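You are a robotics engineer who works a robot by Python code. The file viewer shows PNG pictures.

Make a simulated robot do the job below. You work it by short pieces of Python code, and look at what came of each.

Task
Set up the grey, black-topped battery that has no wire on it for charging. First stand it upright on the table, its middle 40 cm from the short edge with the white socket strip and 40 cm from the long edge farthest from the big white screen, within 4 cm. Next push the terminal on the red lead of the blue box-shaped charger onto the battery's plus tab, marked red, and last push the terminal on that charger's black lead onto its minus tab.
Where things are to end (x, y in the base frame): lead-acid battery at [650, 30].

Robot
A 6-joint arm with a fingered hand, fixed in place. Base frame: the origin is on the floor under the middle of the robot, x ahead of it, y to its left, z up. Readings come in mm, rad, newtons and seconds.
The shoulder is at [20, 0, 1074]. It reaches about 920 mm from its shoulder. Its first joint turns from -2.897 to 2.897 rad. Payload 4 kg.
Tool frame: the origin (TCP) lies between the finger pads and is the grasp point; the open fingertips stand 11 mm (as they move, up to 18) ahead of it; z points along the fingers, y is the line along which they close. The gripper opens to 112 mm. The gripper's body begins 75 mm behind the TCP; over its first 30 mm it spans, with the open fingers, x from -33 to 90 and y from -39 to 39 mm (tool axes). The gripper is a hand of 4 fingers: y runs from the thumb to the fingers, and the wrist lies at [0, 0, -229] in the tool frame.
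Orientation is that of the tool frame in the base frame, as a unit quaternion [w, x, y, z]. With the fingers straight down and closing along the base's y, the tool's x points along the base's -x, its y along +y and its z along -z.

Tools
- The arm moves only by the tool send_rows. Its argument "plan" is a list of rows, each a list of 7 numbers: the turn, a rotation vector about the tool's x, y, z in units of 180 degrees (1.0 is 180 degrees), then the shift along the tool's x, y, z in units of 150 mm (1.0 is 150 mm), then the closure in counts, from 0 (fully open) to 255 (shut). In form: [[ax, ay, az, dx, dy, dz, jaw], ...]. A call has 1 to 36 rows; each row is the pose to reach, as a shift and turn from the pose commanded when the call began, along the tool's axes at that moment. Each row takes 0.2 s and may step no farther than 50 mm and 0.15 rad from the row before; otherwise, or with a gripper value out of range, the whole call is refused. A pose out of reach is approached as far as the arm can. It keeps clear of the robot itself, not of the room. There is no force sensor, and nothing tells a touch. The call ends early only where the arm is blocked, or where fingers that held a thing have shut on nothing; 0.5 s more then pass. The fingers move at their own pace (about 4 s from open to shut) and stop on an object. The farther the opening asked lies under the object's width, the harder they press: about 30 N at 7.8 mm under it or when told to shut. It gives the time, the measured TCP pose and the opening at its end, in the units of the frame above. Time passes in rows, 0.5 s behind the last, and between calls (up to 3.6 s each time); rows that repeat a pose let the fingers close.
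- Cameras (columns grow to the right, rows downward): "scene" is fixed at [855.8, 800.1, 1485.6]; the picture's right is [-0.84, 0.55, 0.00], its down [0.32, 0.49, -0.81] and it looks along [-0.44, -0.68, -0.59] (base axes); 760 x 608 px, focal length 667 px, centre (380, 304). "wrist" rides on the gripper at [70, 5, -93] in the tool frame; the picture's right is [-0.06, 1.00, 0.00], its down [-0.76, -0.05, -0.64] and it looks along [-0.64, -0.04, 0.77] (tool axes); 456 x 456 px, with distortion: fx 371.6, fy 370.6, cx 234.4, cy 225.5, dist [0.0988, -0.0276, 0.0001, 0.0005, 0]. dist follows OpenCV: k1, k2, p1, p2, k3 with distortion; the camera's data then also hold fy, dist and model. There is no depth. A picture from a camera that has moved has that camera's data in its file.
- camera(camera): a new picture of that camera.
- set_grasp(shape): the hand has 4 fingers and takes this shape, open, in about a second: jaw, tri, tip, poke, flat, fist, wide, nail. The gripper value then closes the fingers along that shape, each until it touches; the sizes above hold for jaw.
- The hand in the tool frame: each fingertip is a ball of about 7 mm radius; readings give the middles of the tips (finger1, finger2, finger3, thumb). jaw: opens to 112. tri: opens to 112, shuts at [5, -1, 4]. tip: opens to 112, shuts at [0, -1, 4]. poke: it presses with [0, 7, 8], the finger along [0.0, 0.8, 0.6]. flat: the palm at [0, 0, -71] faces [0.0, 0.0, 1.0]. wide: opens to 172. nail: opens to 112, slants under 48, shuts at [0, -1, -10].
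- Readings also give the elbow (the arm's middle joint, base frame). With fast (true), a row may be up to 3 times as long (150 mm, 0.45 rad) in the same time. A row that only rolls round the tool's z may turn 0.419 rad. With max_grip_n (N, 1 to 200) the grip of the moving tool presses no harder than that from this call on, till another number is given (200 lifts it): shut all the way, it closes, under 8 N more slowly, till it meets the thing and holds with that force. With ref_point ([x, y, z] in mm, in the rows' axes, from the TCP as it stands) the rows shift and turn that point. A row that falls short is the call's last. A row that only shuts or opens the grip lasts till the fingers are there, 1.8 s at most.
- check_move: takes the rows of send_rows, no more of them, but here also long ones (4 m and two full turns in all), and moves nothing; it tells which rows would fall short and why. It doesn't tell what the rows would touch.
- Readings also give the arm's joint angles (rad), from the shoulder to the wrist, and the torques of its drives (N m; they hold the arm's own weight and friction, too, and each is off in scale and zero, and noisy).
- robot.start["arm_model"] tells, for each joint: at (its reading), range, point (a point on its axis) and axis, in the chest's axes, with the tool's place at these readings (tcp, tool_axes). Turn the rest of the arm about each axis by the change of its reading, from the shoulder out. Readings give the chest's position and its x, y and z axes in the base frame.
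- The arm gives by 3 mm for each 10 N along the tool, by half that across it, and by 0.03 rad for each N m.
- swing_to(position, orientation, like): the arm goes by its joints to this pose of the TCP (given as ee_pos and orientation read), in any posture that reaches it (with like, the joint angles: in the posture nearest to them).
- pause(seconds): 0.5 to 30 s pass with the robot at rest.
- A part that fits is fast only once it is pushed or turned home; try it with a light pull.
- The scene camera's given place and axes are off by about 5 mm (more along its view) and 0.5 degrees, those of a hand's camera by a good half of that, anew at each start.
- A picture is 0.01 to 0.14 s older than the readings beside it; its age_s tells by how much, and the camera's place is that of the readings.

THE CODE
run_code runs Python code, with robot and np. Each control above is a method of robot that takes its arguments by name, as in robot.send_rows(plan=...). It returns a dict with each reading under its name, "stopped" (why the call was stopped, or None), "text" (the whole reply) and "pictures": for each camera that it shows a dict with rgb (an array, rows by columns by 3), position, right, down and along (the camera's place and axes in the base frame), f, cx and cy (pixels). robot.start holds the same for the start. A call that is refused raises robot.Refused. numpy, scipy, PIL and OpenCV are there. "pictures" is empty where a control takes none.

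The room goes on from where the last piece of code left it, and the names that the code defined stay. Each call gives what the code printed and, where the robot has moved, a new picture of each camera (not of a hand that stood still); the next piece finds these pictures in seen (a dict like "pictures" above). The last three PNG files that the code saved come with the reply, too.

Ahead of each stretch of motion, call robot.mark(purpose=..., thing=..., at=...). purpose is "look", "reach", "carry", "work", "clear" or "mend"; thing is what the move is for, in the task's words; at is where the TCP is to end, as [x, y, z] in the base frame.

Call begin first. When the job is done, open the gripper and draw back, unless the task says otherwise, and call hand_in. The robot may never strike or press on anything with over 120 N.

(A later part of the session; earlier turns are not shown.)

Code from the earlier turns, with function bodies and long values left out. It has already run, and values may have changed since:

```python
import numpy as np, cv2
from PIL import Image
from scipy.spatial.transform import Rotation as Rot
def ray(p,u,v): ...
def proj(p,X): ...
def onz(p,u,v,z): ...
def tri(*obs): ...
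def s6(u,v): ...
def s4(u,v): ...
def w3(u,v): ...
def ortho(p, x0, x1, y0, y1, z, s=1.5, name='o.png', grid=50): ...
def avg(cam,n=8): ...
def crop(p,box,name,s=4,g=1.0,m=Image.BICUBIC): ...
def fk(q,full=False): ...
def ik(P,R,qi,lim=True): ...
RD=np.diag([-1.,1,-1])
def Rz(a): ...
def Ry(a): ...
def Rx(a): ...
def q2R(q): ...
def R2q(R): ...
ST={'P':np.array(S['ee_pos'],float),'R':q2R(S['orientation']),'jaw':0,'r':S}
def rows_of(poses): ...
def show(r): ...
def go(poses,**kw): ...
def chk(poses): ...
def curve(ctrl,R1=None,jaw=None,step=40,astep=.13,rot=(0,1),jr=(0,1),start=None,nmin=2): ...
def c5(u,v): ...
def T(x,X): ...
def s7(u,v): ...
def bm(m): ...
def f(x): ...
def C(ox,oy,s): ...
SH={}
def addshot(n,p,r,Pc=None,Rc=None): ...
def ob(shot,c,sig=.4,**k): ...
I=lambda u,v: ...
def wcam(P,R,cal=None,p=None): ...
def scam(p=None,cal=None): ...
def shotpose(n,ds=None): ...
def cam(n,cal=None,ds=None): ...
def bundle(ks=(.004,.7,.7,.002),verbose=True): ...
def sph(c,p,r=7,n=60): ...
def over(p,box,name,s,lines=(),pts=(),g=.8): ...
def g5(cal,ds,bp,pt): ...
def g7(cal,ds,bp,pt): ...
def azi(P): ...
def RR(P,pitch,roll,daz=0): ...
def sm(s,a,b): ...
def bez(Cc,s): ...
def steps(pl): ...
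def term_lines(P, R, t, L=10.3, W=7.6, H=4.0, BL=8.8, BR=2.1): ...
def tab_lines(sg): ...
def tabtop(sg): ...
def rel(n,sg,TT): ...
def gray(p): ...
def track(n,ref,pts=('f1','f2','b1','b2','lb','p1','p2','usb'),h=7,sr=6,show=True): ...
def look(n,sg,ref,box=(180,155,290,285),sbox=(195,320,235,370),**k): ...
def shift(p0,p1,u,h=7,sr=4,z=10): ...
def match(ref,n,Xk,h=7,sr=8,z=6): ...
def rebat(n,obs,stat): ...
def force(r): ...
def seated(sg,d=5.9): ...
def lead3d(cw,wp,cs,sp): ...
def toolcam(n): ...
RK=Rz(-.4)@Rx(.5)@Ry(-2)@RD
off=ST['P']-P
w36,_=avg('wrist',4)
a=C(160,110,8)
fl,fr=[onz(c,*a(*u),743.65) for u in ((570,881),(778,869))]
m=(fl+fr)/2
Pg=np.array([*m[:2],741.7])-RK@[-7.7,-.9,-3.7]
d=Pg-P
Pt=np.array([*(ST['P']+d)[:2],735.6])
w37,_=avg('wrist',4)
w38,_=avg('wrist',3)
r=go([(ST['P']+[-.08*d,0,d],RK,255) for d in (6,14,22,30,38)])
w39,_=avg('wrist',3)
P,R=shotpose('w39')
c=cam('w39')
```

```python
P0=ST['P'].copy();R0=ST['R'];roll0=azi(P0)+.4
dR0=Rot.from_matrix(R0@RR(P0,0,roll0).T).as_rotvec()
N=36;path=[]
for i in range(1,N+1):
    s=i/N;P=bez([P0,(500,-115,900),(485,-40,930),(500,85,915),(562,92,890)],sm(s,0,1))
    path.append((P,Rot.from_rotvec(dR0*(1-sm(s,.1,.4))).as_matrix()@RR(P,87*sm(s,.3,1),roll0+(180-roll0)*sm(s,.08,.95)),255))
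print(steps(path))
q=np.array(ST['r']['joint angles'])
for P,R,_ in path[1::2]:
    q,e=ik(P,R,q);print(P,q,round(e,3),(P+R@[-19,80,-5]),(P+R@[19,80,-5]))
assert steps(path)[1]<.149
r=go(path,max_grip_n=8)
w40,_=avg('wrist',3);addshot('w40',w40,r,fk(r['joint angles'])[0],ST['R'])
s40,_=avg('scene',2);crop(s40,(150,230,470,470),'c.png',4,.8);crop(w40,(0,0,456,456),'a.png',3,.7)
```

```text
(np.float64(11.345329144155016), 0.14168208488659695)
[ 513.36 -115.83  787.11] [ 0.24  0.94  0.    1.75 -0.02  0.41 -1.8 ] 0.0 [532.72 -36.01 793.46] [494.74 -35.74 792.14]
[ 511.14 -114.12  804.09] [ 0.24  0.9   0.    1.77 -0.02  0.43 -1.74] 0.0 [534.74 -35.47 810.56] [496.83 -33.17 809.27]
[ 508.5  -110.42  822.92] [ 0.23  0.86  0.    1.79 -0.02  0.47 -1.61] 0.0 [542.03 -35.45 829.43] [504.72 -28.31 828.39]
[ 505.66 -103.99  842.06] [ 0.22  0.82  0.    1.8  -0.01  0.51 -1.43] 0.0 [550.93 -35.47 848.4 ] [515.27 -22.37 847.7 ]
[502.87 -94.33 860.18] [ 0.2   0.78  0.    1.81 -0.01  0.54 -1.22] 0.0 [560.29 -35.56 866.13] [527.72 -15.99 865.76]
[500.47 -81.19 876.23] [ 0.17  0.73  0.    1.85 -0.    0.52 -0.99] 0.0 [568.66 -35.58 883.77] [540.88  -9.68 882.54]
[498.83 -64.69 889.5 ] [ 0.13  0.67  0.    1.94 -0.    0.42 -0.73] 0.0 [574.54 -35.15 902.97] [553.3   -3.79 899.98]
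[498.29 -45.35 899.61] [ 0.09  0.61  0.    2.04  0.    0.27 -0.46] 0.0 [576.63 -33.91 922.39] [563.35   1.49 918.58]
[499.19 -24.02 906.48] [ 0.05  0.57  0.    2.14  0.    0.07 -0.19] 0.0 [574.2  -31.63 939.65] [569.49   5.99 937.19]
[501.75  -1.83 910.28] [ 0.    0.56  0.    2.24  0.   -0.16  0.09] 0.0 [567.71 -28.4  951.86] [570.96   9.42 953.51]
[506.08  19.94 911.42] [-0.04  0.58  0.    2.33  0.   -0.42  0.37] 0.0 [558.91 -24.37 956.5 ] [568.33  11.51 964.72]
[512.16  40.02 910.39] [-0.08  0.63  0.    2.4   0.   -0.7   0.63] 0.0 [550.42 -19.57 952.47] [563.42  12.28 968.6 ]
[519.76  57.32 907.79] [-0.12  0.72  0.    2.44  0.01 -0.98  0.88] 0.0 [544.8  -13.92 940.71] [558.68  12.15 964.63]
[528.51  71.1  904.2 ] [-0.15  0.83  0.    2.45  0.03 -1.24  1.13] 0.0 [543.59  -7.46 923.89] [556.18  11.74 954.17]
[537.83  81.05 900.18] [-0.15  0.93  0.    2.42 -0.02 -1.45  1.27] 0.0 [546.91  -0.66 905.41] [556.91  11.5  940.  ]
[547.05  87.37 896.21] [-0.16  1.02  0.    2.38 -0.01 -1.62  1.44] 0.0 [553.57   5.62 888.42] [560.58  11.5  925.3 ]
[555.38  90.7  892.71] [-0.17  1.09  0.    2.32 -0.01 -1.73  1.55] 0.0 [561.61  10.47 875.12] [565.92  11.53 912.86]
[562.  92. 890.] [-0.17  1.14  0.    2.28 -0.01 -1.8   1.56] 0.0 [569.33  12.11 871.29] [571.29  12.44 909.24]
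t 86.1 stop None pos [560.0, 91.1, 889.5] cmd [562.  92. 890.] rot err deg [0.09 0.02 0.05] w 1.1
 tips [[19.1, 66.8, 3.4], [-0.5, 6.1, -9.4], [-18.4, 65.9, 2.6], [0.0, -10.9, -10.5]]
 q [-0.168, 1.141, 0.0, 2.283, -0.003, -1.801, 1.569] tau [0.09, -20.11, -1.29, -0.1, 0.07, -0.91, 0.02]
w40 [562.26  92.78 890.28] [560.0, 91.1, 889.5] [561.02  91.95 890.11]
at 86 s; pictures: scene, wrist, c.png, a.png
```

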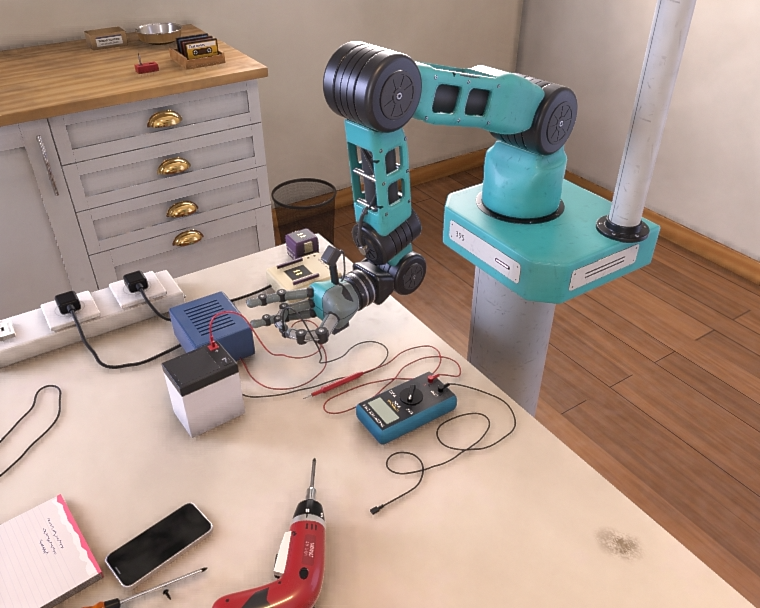

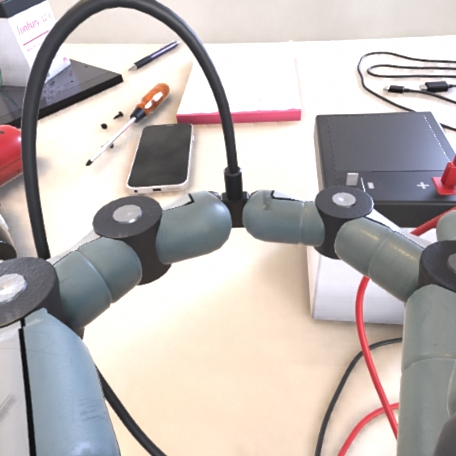

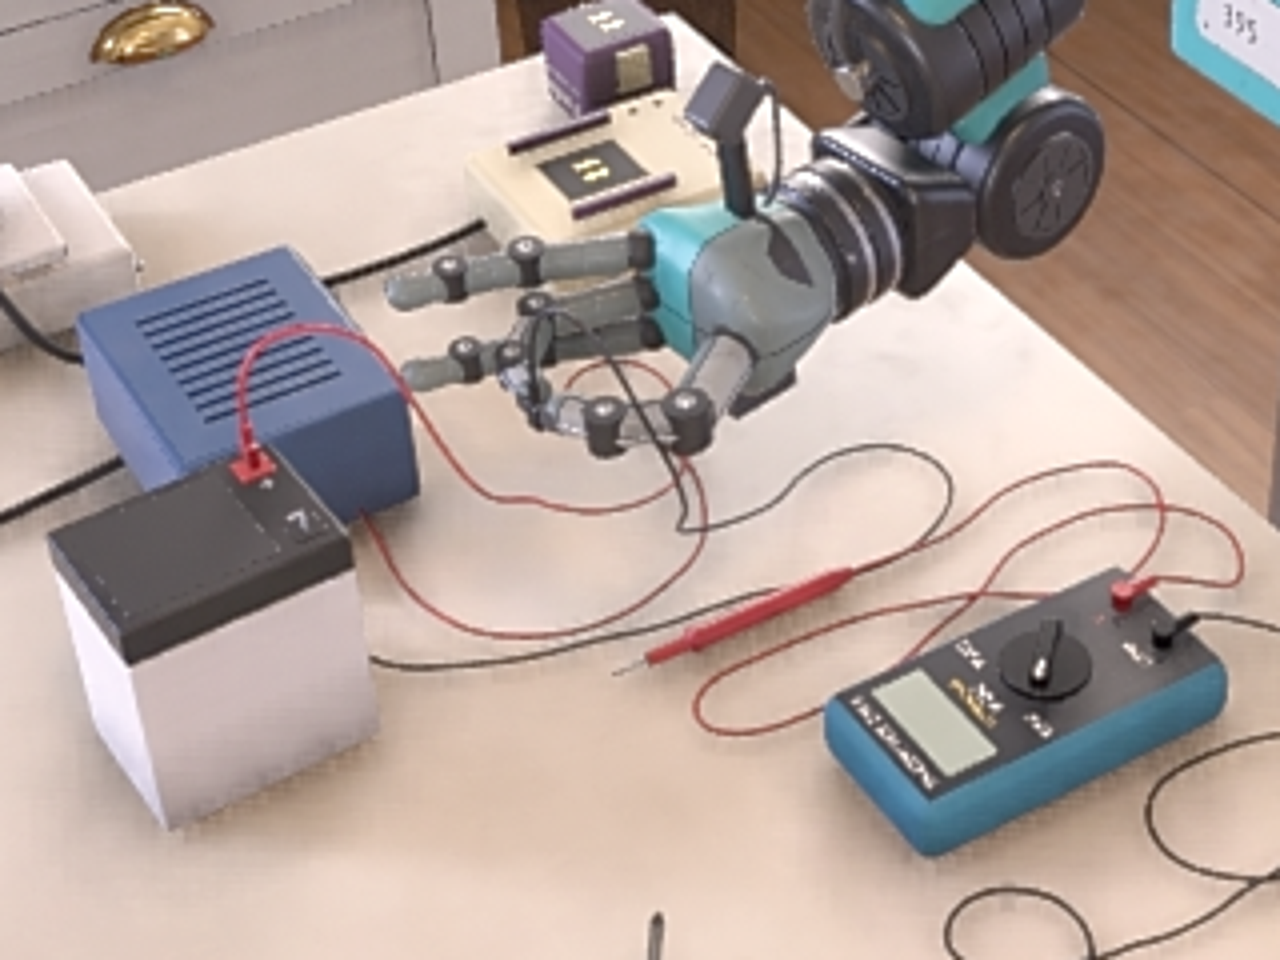

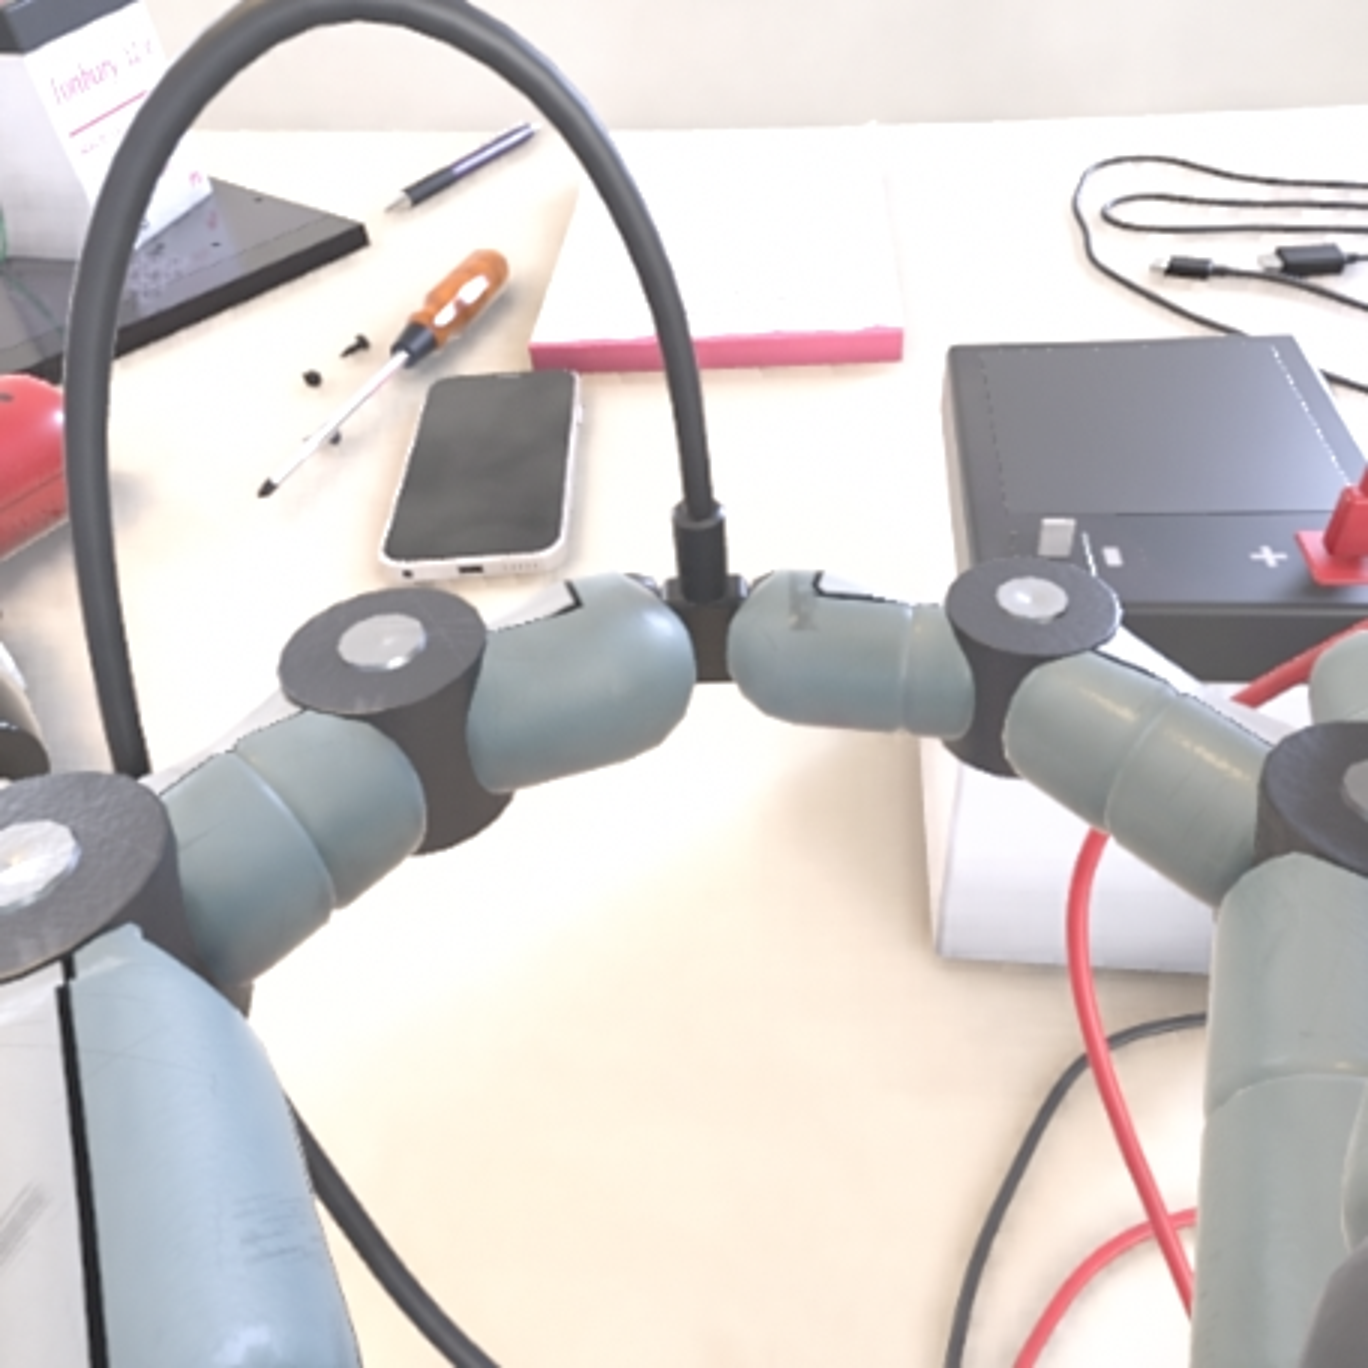

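```python
Pn=np.array([606,68,882.])
pl=[(P,RR(P,87,180),j) for P,R,j in curve([Pn],None,step=10)]
r=go(pl,max_grip_n=25)
w41,_=avg('wrist',3);addshot('w41',w41,r,fk(r['joint angles'])[0],ST['R'])
s41,_=avg('scene',2);crop(s41,(150,250,380,450),'c.png',6,.8)
for w_ in (w40,w41): pass
Image.fromarray(np.vstack([cv2.resize(w_['rgb'][150:290,190:456],None,fx=5,fy=5,interpolation=cv2.INTER_CUBIC) for w_ in (w40,w41)])).save('a.png')
```

```text
t 87.9 stop None pos [604.8, 66.0, 883.5] cmd [606.  68. 882.] rot err deg [-0.23 -0.01  0.22] w 0.0
 tips [[18.6, 65.9, 3.3], [0.4, 7.0, -8.9], [-18.4, 65.9, 2.6], [0.2, -10.8, -9.9]]
 q [-0.115, 1.15, 0.0, 2.147, 0.023, -1.674, 1.59] tau [0.06, -21.06, -0.99, -0.74, 0.04, -0.73, 0.03]
w41 [605.33  68.14 883.57] [604.8, 66.0, 883.5] [604.56  66.38 883.11]
at 88 s; pictures: scene, wrist, c.png, a.png
```

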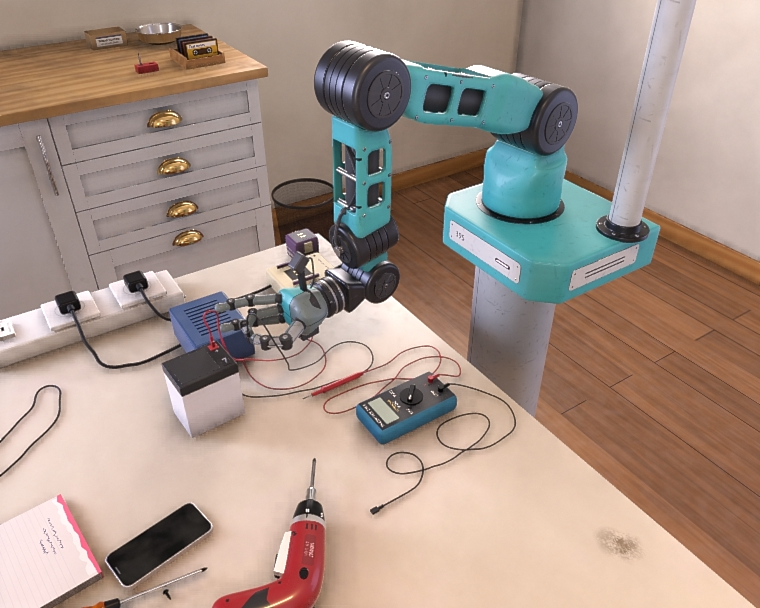

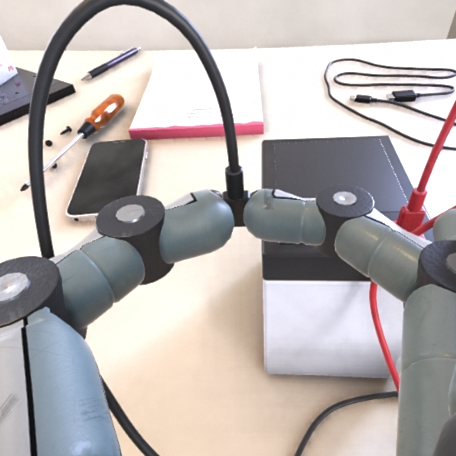

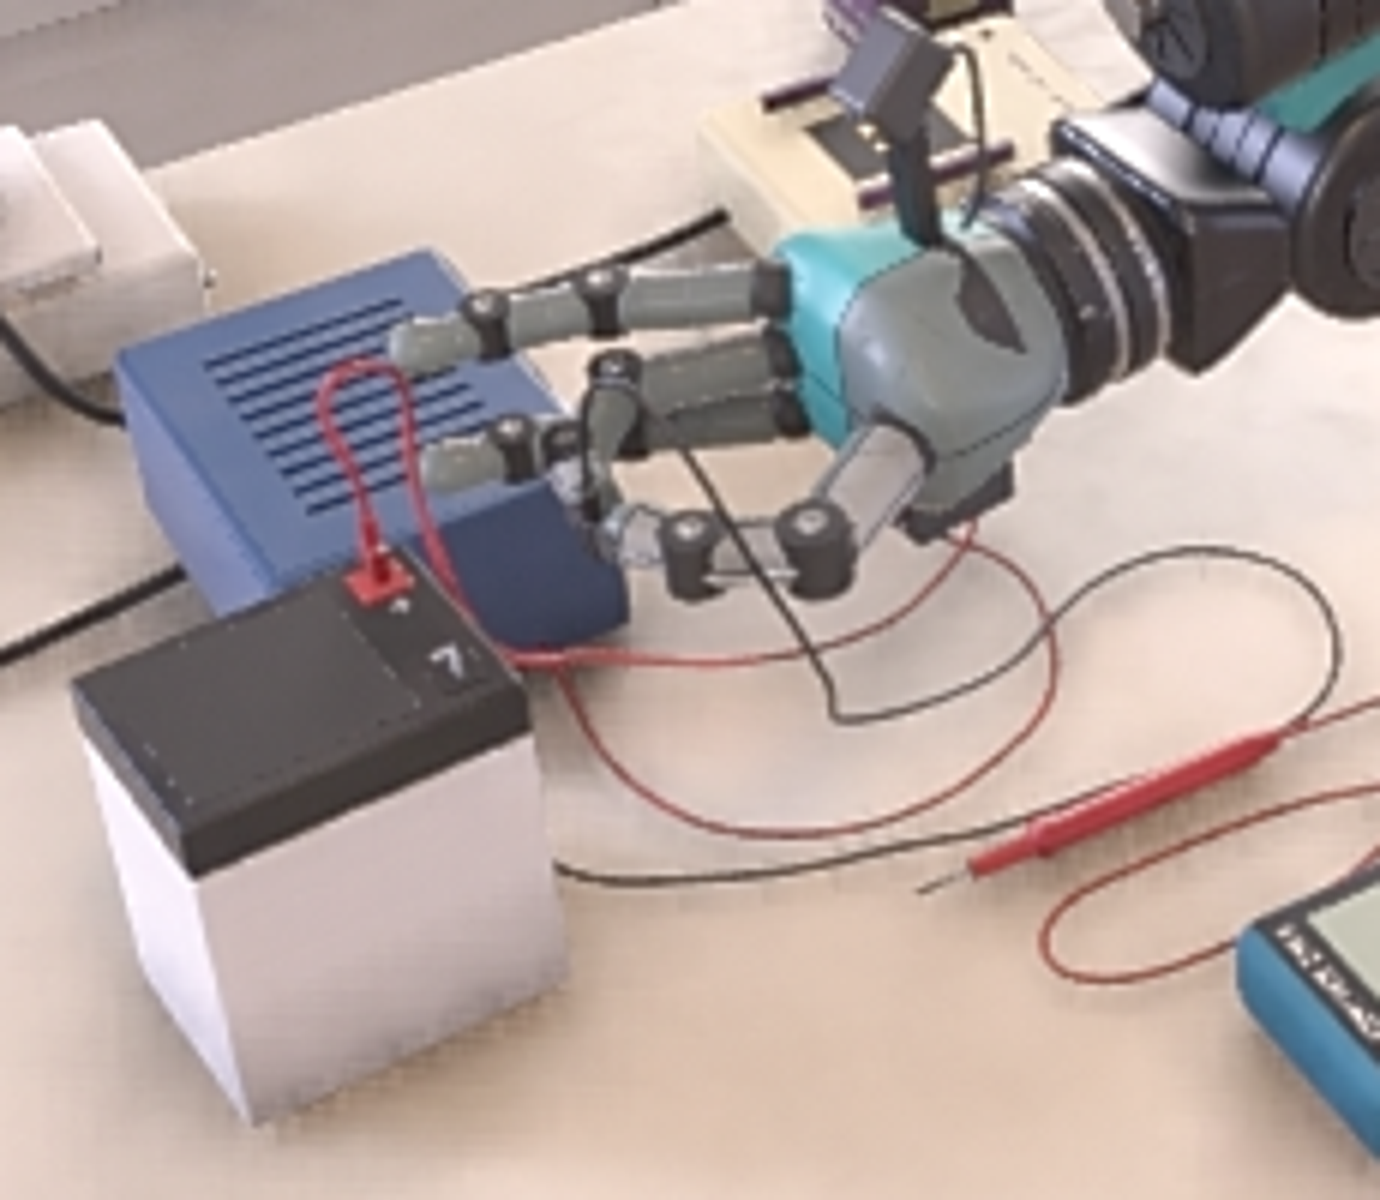

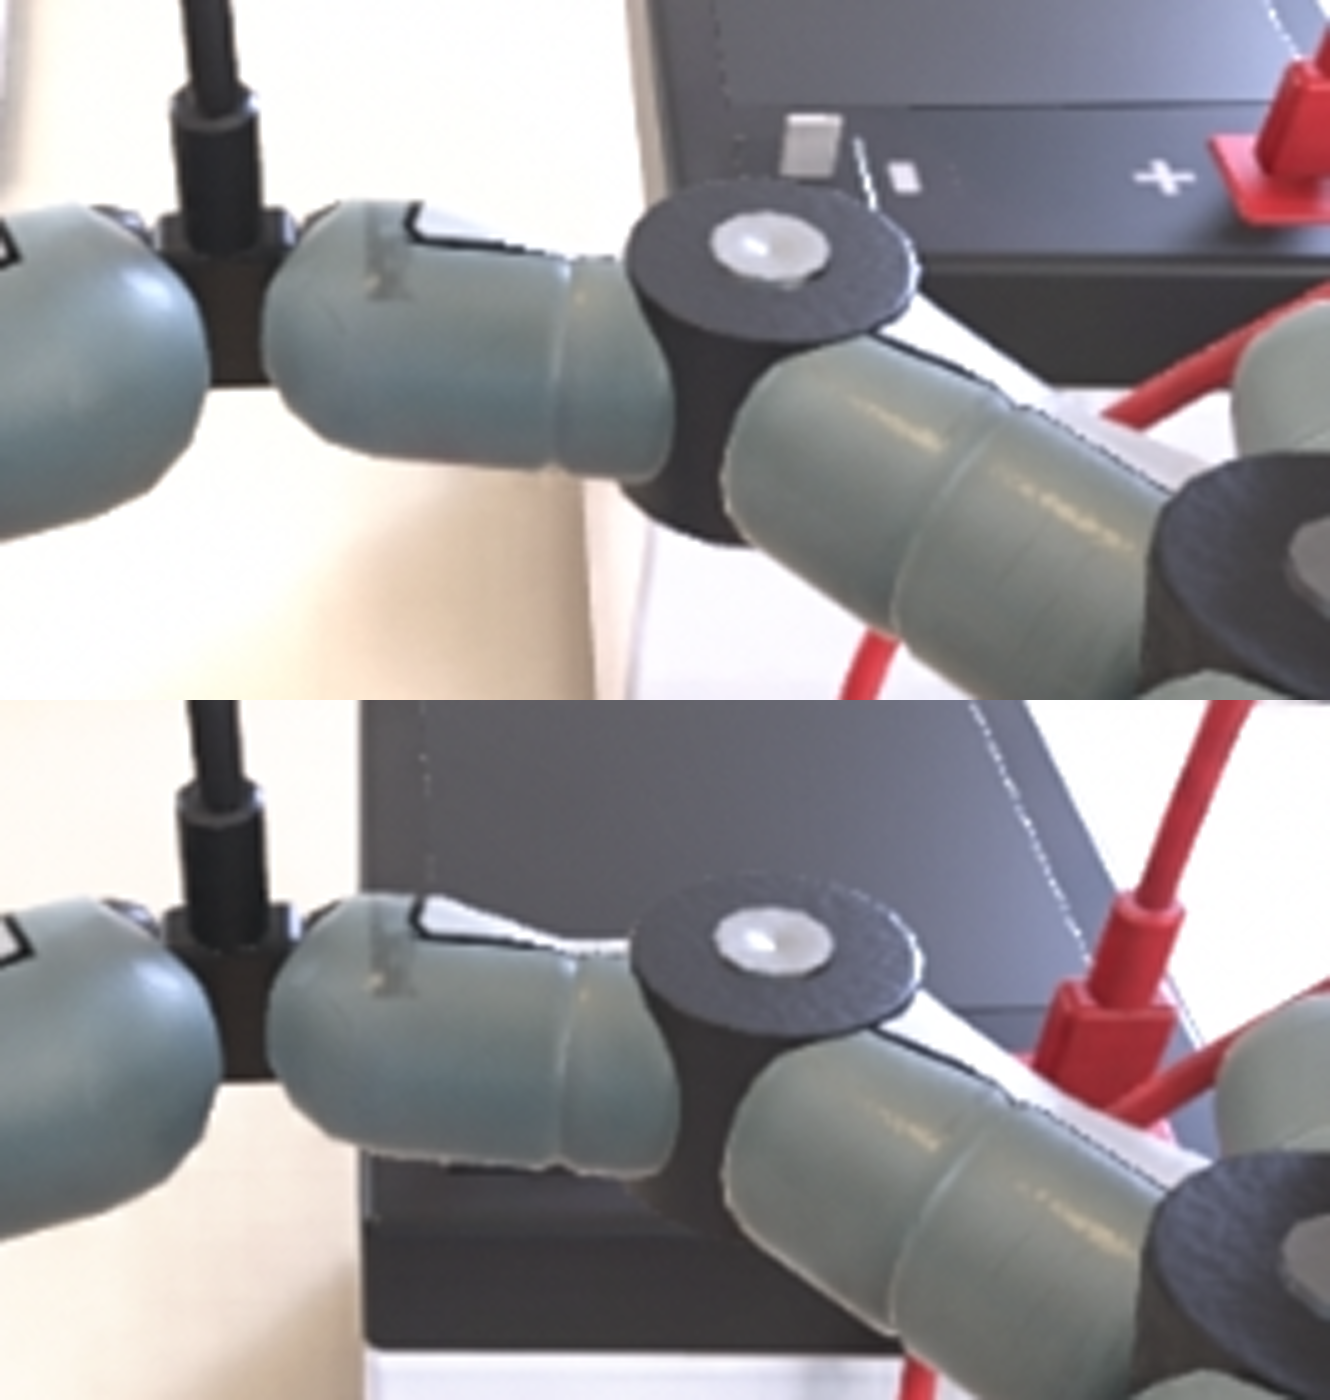

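```python
def onx(c,u,v,x):
    o,d=ray(c,u,v);return o+d*(x-o[0])/d[0]
a=C(150,250,6)
for n,cc,L in (('w41',a,[(484,305),(597,283),(770,266)]),('w40',C(150,230,4),[(447,266),(524,246),(641,235)]),('w29',C(170,280,8),[(292,184),(441,184),(668,178)]),('w11',C(150,230,5),[(291,287),(385,283),(521,282)])):
    print(n,[onx(toolcam(n),*cc(*u),27.5).round(1) for u in L],SH[n]['r']['fingertips'][0])
print('tip',onx(toolcam('w41'),*a(415,347),19),onx(toolcam('w41'),*a(445,470),-19),'f3 joint',onx(toolcam('w41'),*a(511,433),-10.5))
crop(s41,(195,280,300,365),'c.png',12,.7)
P,R=shotpose('w41');TT=np.array([-7.3,-1.55,-2.9,0,4,0.])
over(cam('w41'),(195,155,285,245),'b.png',14,term_lines(P,R,TT),g=.5)
```

```text
w41 [array([ 27.5,  58.4, -13.5]), array([ 27.5,  47. , -38.8]), array([ 27.5,  23.4, -74.1])] [18.6, 65.9, 3.3]
w40 [array([ 27.5,  59.7, -12.5]), array([ 27.5,  49.2, -39.6]), array([ 27.5,  23.2, -74.2])] [19.1, 66.8, 3.4]
w29 [array([ 27.5,  67.8, -20.7]), array([ 27.5,  49.8, -42.3]), array([ 27.5,  24.2, -76.1])] [19.4, 83.1, -7.3]
w11 [array([ 27.5,  59.1, -13. ]), array([ 27.5,  45.1, -37.7]), array([ 27.5,  22.3, -72.4])] [18.5, 73.1, -0.3]
tip [19.   65.96  3.17] [-19.    64.27   3.72] f3 joint [-10.5   55.6  -11.92]
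at 88 s; pictures: c.png, b.png
```

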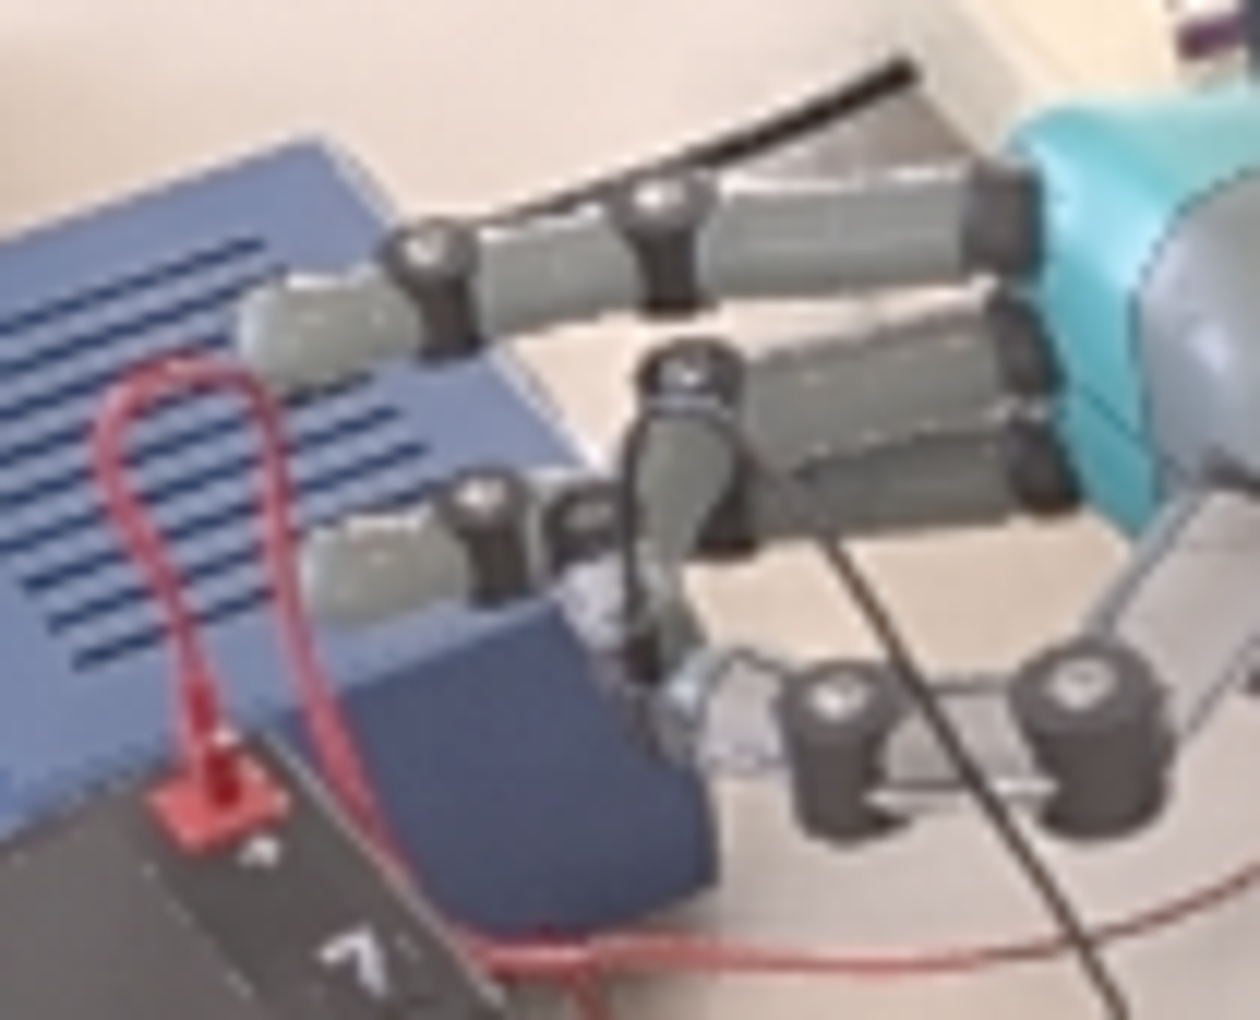

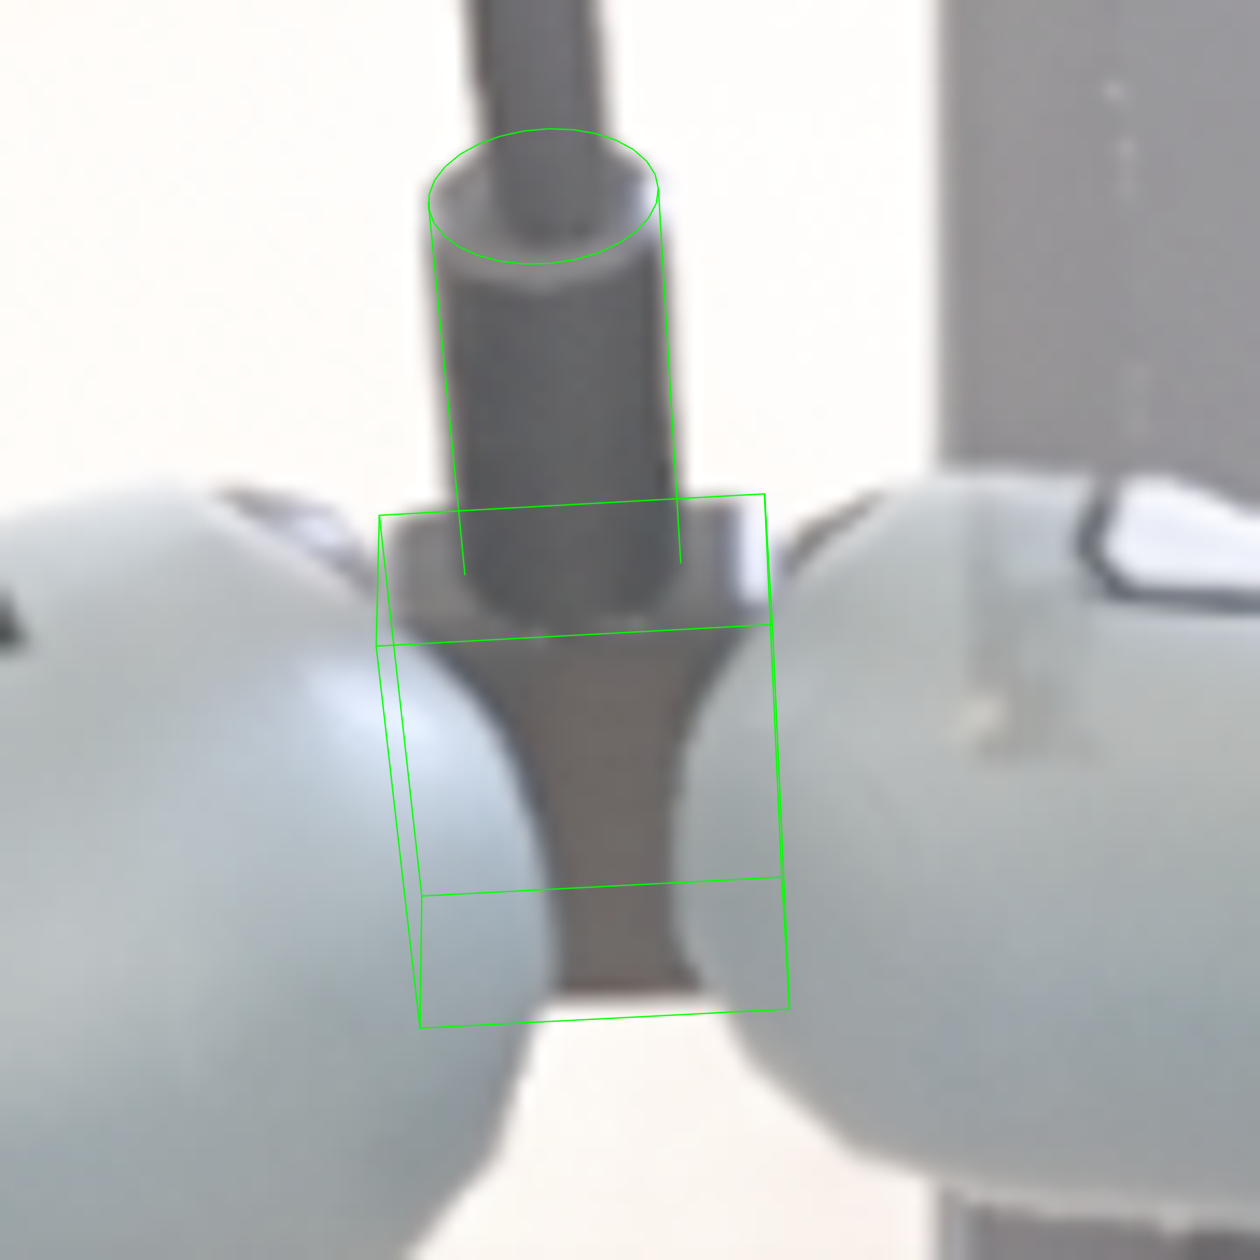

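```python
Pn=np.array([590,62,885.])
robot.mark(purpose='mend',thing='terminal on the black lead',at=Pn.tolist())
pl=[(P,RR(P,87,180),j) for P,R,j in curve([Pn],None,step=6)]
r=go(pl,max_grip_n=200)
w42,_=avg('wrist',3);addshot('w42',w42,r,fk(r['joint angles'])[0],ST['R'])
Image.fromarray(np.vstack([cv2.resize(w_['rgb'][150:290,190:456],None,fx=4,fy=4,interpolation=cv2.INTER_CUBIC) for w_ in (w41,w42)])).save('a.png')
```

```text
t 88.9 stop None pos [589.3, 62.1, 885.4] cmd [590.  62. 885.] rot err deg [-0.16  0.07  0.22] w 0.0
 tips [[18.6, 65.9, 3.3], [-0.2, 7.3, -7.5], [-18.4, 65.9, 2.6], [-0.2, -10.6, -10.7]]
 q [-0.108, 1.145, 0.0, 2.203, 0.002, -1.723, 1.571] tau [0.23, -20.62, -1.0, -0.71, -0.04, -0.9, -0.01]
w42 [588.24  64.18 885.87] [589.3, 62.1, 885.4] [588.85  61.7  885.38]
at 89 s; pictures: scene, wrist, a.png
```

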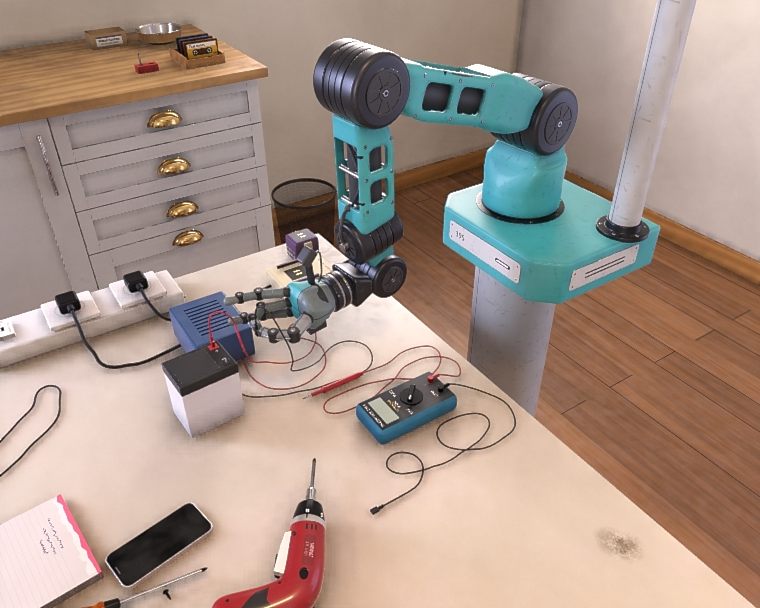

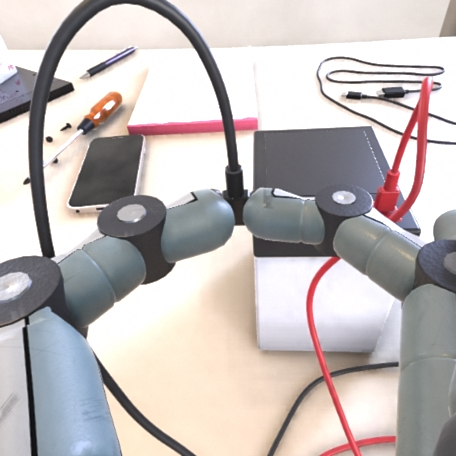

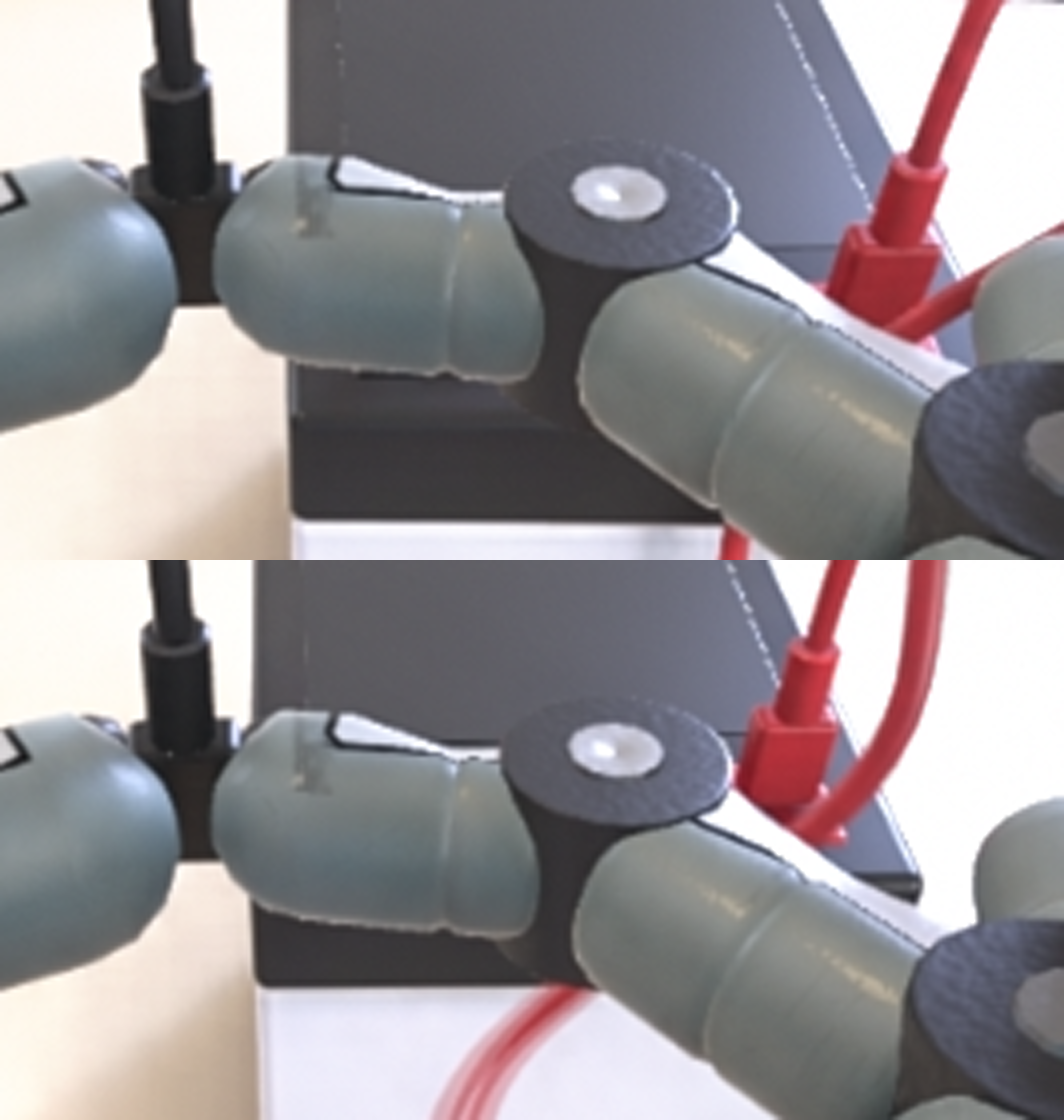

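```python
PR=np.array([582,128,740.6]);RS=Rz(-90)@Rx(10.5)@Ry(-2)@RD
P0=ST['P'].copy();rollE=azi(PR)+90
dRE=Rot.from_matrix(RS@RR(PR,0,rollE).T).as_rotvec();print(np.rad2deg(dRE))
N=28;path=[]
for i in range(1,N+1):
    s=i/N;P=bez([P0,(570,125,900),(582,128,900),(582,128,830),PR+[0,0,12]],sm(s,0,1))
    path.append((P,Rot.from_rotvec(dRE*sm(s,.55,.95)).as_matrix()@RR(P,87*(1-sm(s,0,.75)),180+(rollE-180)*sm(s,0,.65)),255))
print(steps(path))
q=np.array(ST['r']['joint angles'])
for P,R,_ in path[1::2]:
    q,e=ik(P,R,q);print(P,q,round(e,3),(P+R@[-19,66,3]),(P+R@[19,66,3]))
```

```text
[ -1.99 -10.5   -0.18]
(np.float64(10.305316081330147), 0.13743642162123765)
[587.27  70.91 887.1 ] [-0.12  1.09  0.    2.23 -0.01 -1.61  1.47] 0.0 [596.72   4.17 873.59] [601.31   8.05 911.11]
[584.21  82.   889.53] [-0.14  1.    0.    2.26 -0.03 -1.44  1.32] 0.0 [595.77  14.41 884.68] [603.84  23.89 920.58]
[581.54  93.47 891.41] [-0.17  0.91  0.    2.26  0.01 -1.19  1.2 ] 0.0 [598.12  26.97 896.74] [609.55  43.27 929.11]
[579.72 103.92 891.65] [-0.19  0.82  0.    2.22  0.   -0.88  1.01] 0.0 [604.61  41.55 906.36] [618.16  64.85 933.15]
[578.89 112.49 889.12] [-0.2   0.76  0.    2.13  0.   -0.56  0.81] 0.0 [614.47  57.49 909.96] [628.03  86.91 929.81]
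[578.92 118.85 882.85] [-0.21  0.74  0.    2.01  0.   -0.23  0.63] 0.0 [625.6   73.54 905.06] [636.93 107.45 917.93]
[579.5  123.12 872.35] [-0.22  0.77  0.    1.87  0.    0.06  0.46] 0.0 [635.59  88.15 891.25] [643.12 124.71 898.36]
[580.3 125.7 857.7] [-0.22  0.83  0.    1.72  0.    0.31  0.32] 0.0 [642.69  99.86 870.53] [646.08 137.57 873.76]
[581.03 127.06 839.67] [-0.23  0.9   0.    1.6   0.02  0.47  0.23] 0.0 [646.52 107.54 847.12] [646.71 145.53 848.07]
[581.56 127.69 819.57] [-0.24  0.97  0.    1.53  0.04  0.55  0.22] 0.0 [647.48 108.62 823.58] [647.54 146.62 823.36]
[581.85 127.92 799.09] [-0.25  1.    0.    1.52  0.06  0.51  0.22] 0.0 [647.71 108.81 803.94] [647.83 146.8  803.13]
[581.97 127.99 780.04] [-0.26  1.03  0.    1.55  0.07  0.42  0.23] 0.0 [647.58 108.88 787.56] [647.76 146.86 786.48]
[582.   128.   764.08] [-0.27  1.06  0.    1.56  0.08  0.36  0.23] 0.0 [647.37 108.9  773.48] [647.6  146.88 772.21]
[582.  128.  752.6] [-0.27  1.08  0.    1.56  0.09  0.33  0.24] 0.0 [647.32 108.91 762.33] [647.56 146.88 761.03]
at 89 s; pictures: none, as the robot has not moved
```

```python
path=[]
for i in range(1,N+1):
    s=i/N;P=bez([P0,(520,110,895),(582,128,900),(582,128,830),PR+[0,0,7]],sm(s,0,1))
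    path.append((P,Rot.from_rotvec(dRE*sm(s,.55,.92)).as_matrix()@RR(P,87*(1-sm(s,0,.75)),180+(rollE-180)*sm(s,0,.65)),255))
print(steps(path))
robot.mark(purpose='mend',thing='terminal on the black lead',at=PR.tolist())
r=go(path,max_grip_n=18)
w43,_=avg('wrist',3);addshot('w43',w43,r,fk(r['joint angles'])[0],ST['R'])
s43,_=avg('scene',2);crop(s43,(150,280,450,500),'c.png',4,.8)
```

```text
(np.float64(10.658849022622682), 0.13765536171869194)
t 95.1 stop None pos [581.0, 127.1, 747.8] cmd [582.  128.  747.6] rot err deg [-0.19  0.2  -0.08] w 0.0
 tips [[18.6, 65.9, 3.3], [-0.1, 6.0, -7.8], [-18.4, 65.9, 2.6], [0.5, -10.1, -8.4]]
 q [-0.267, 1.093, 0.0, 1.553, 0.089, 0.332, 0.236] tau [0.1, -23.82, -0.98, -3.81, 0.12, -0.15, 0.13]
w43 [580.99 127.58 746.58] [581.0, 127.1, 747.8] [581.48 126.5  747.38]
at 95 s; pictures: scene, wrist, c.png
```

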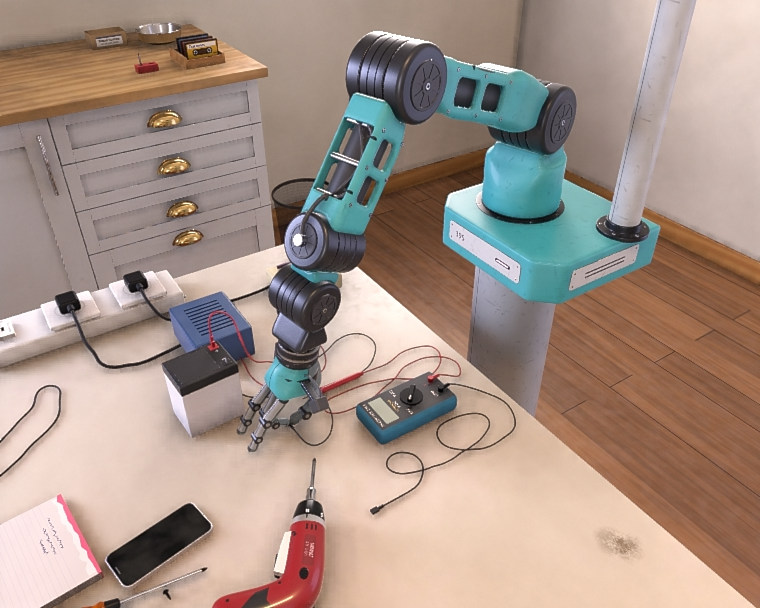

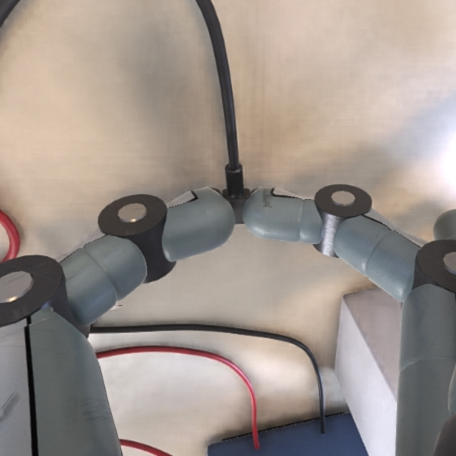

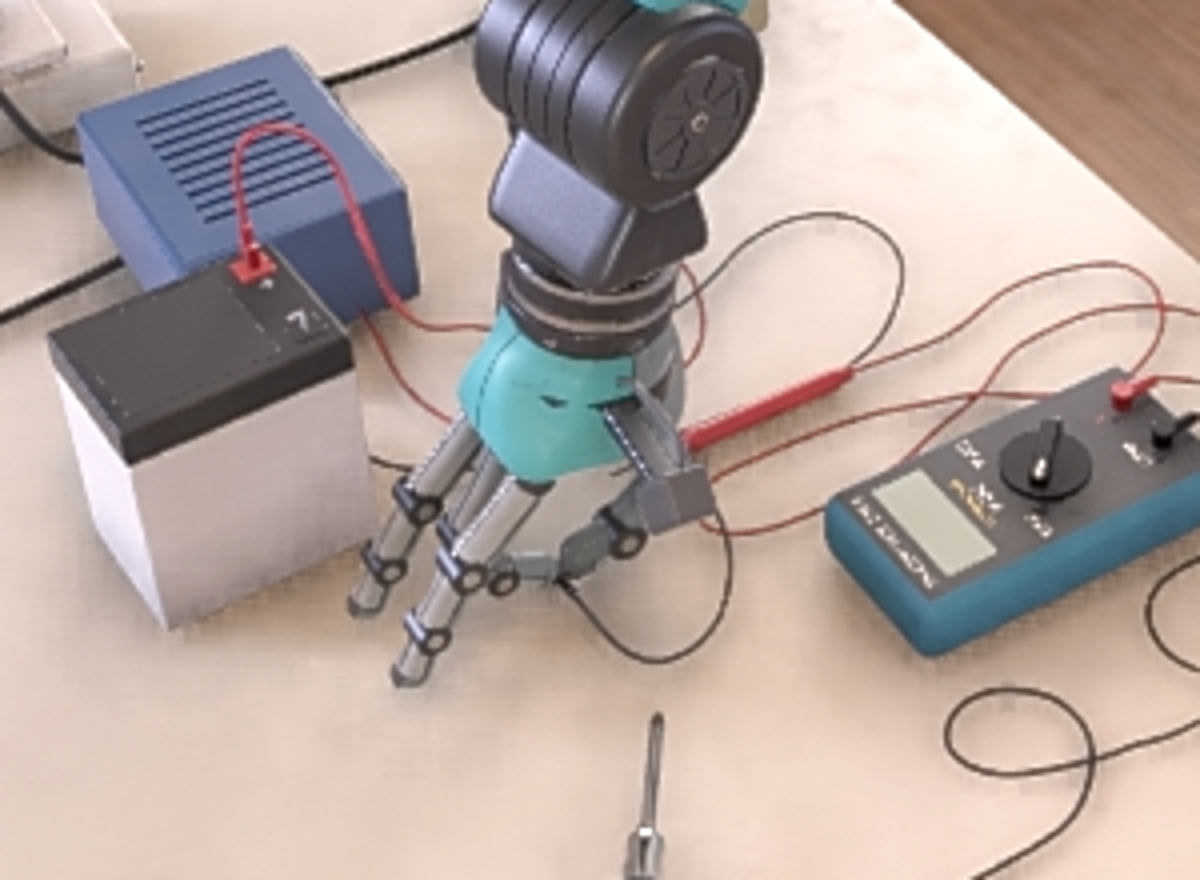

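```python
Pd=np.array([582,128,741.8])
r=go([(Pd+[0,0,2.5],RS,255),(Pd,RS,255),(Pd,RS,212)])
w44,_=avg('wrist',3);addshot('w44',w44,r,fk(r['joint angles'])[0],ST['R'])
s44,_=avg('scene',2);crop(s44,(230,380,350,470),'c.png',9,.8);crop(w44,(160,110,320,270),'a.png',8,.6)
```

```text
t 97.1 stop None pos [581.1, 126.9, 742.5] cmd [582.  128.  741.8] rot err deg [-0.19  0.2  -0.08] w 19.4
 tips [[18.9, 81.8, -7.0], [-0.8, 15.6, -10.5], [-19.5, 85.8, -10.0], [0.7, -17.9, -11.3]]
 q [-0.267, 1.103, 0.0, 1.548, 0.087, 0.325, 0.236] tau [0.17, -24.01, -1.13, -3.7, 0.08, -0.28, 0.1]
w44 [580.34 128.59 741.19] [581.1, 126.9, 742.5] [581.99 127.2  742.91]
at 97 s; pictures: scene, wrist, c.png, a.png
```

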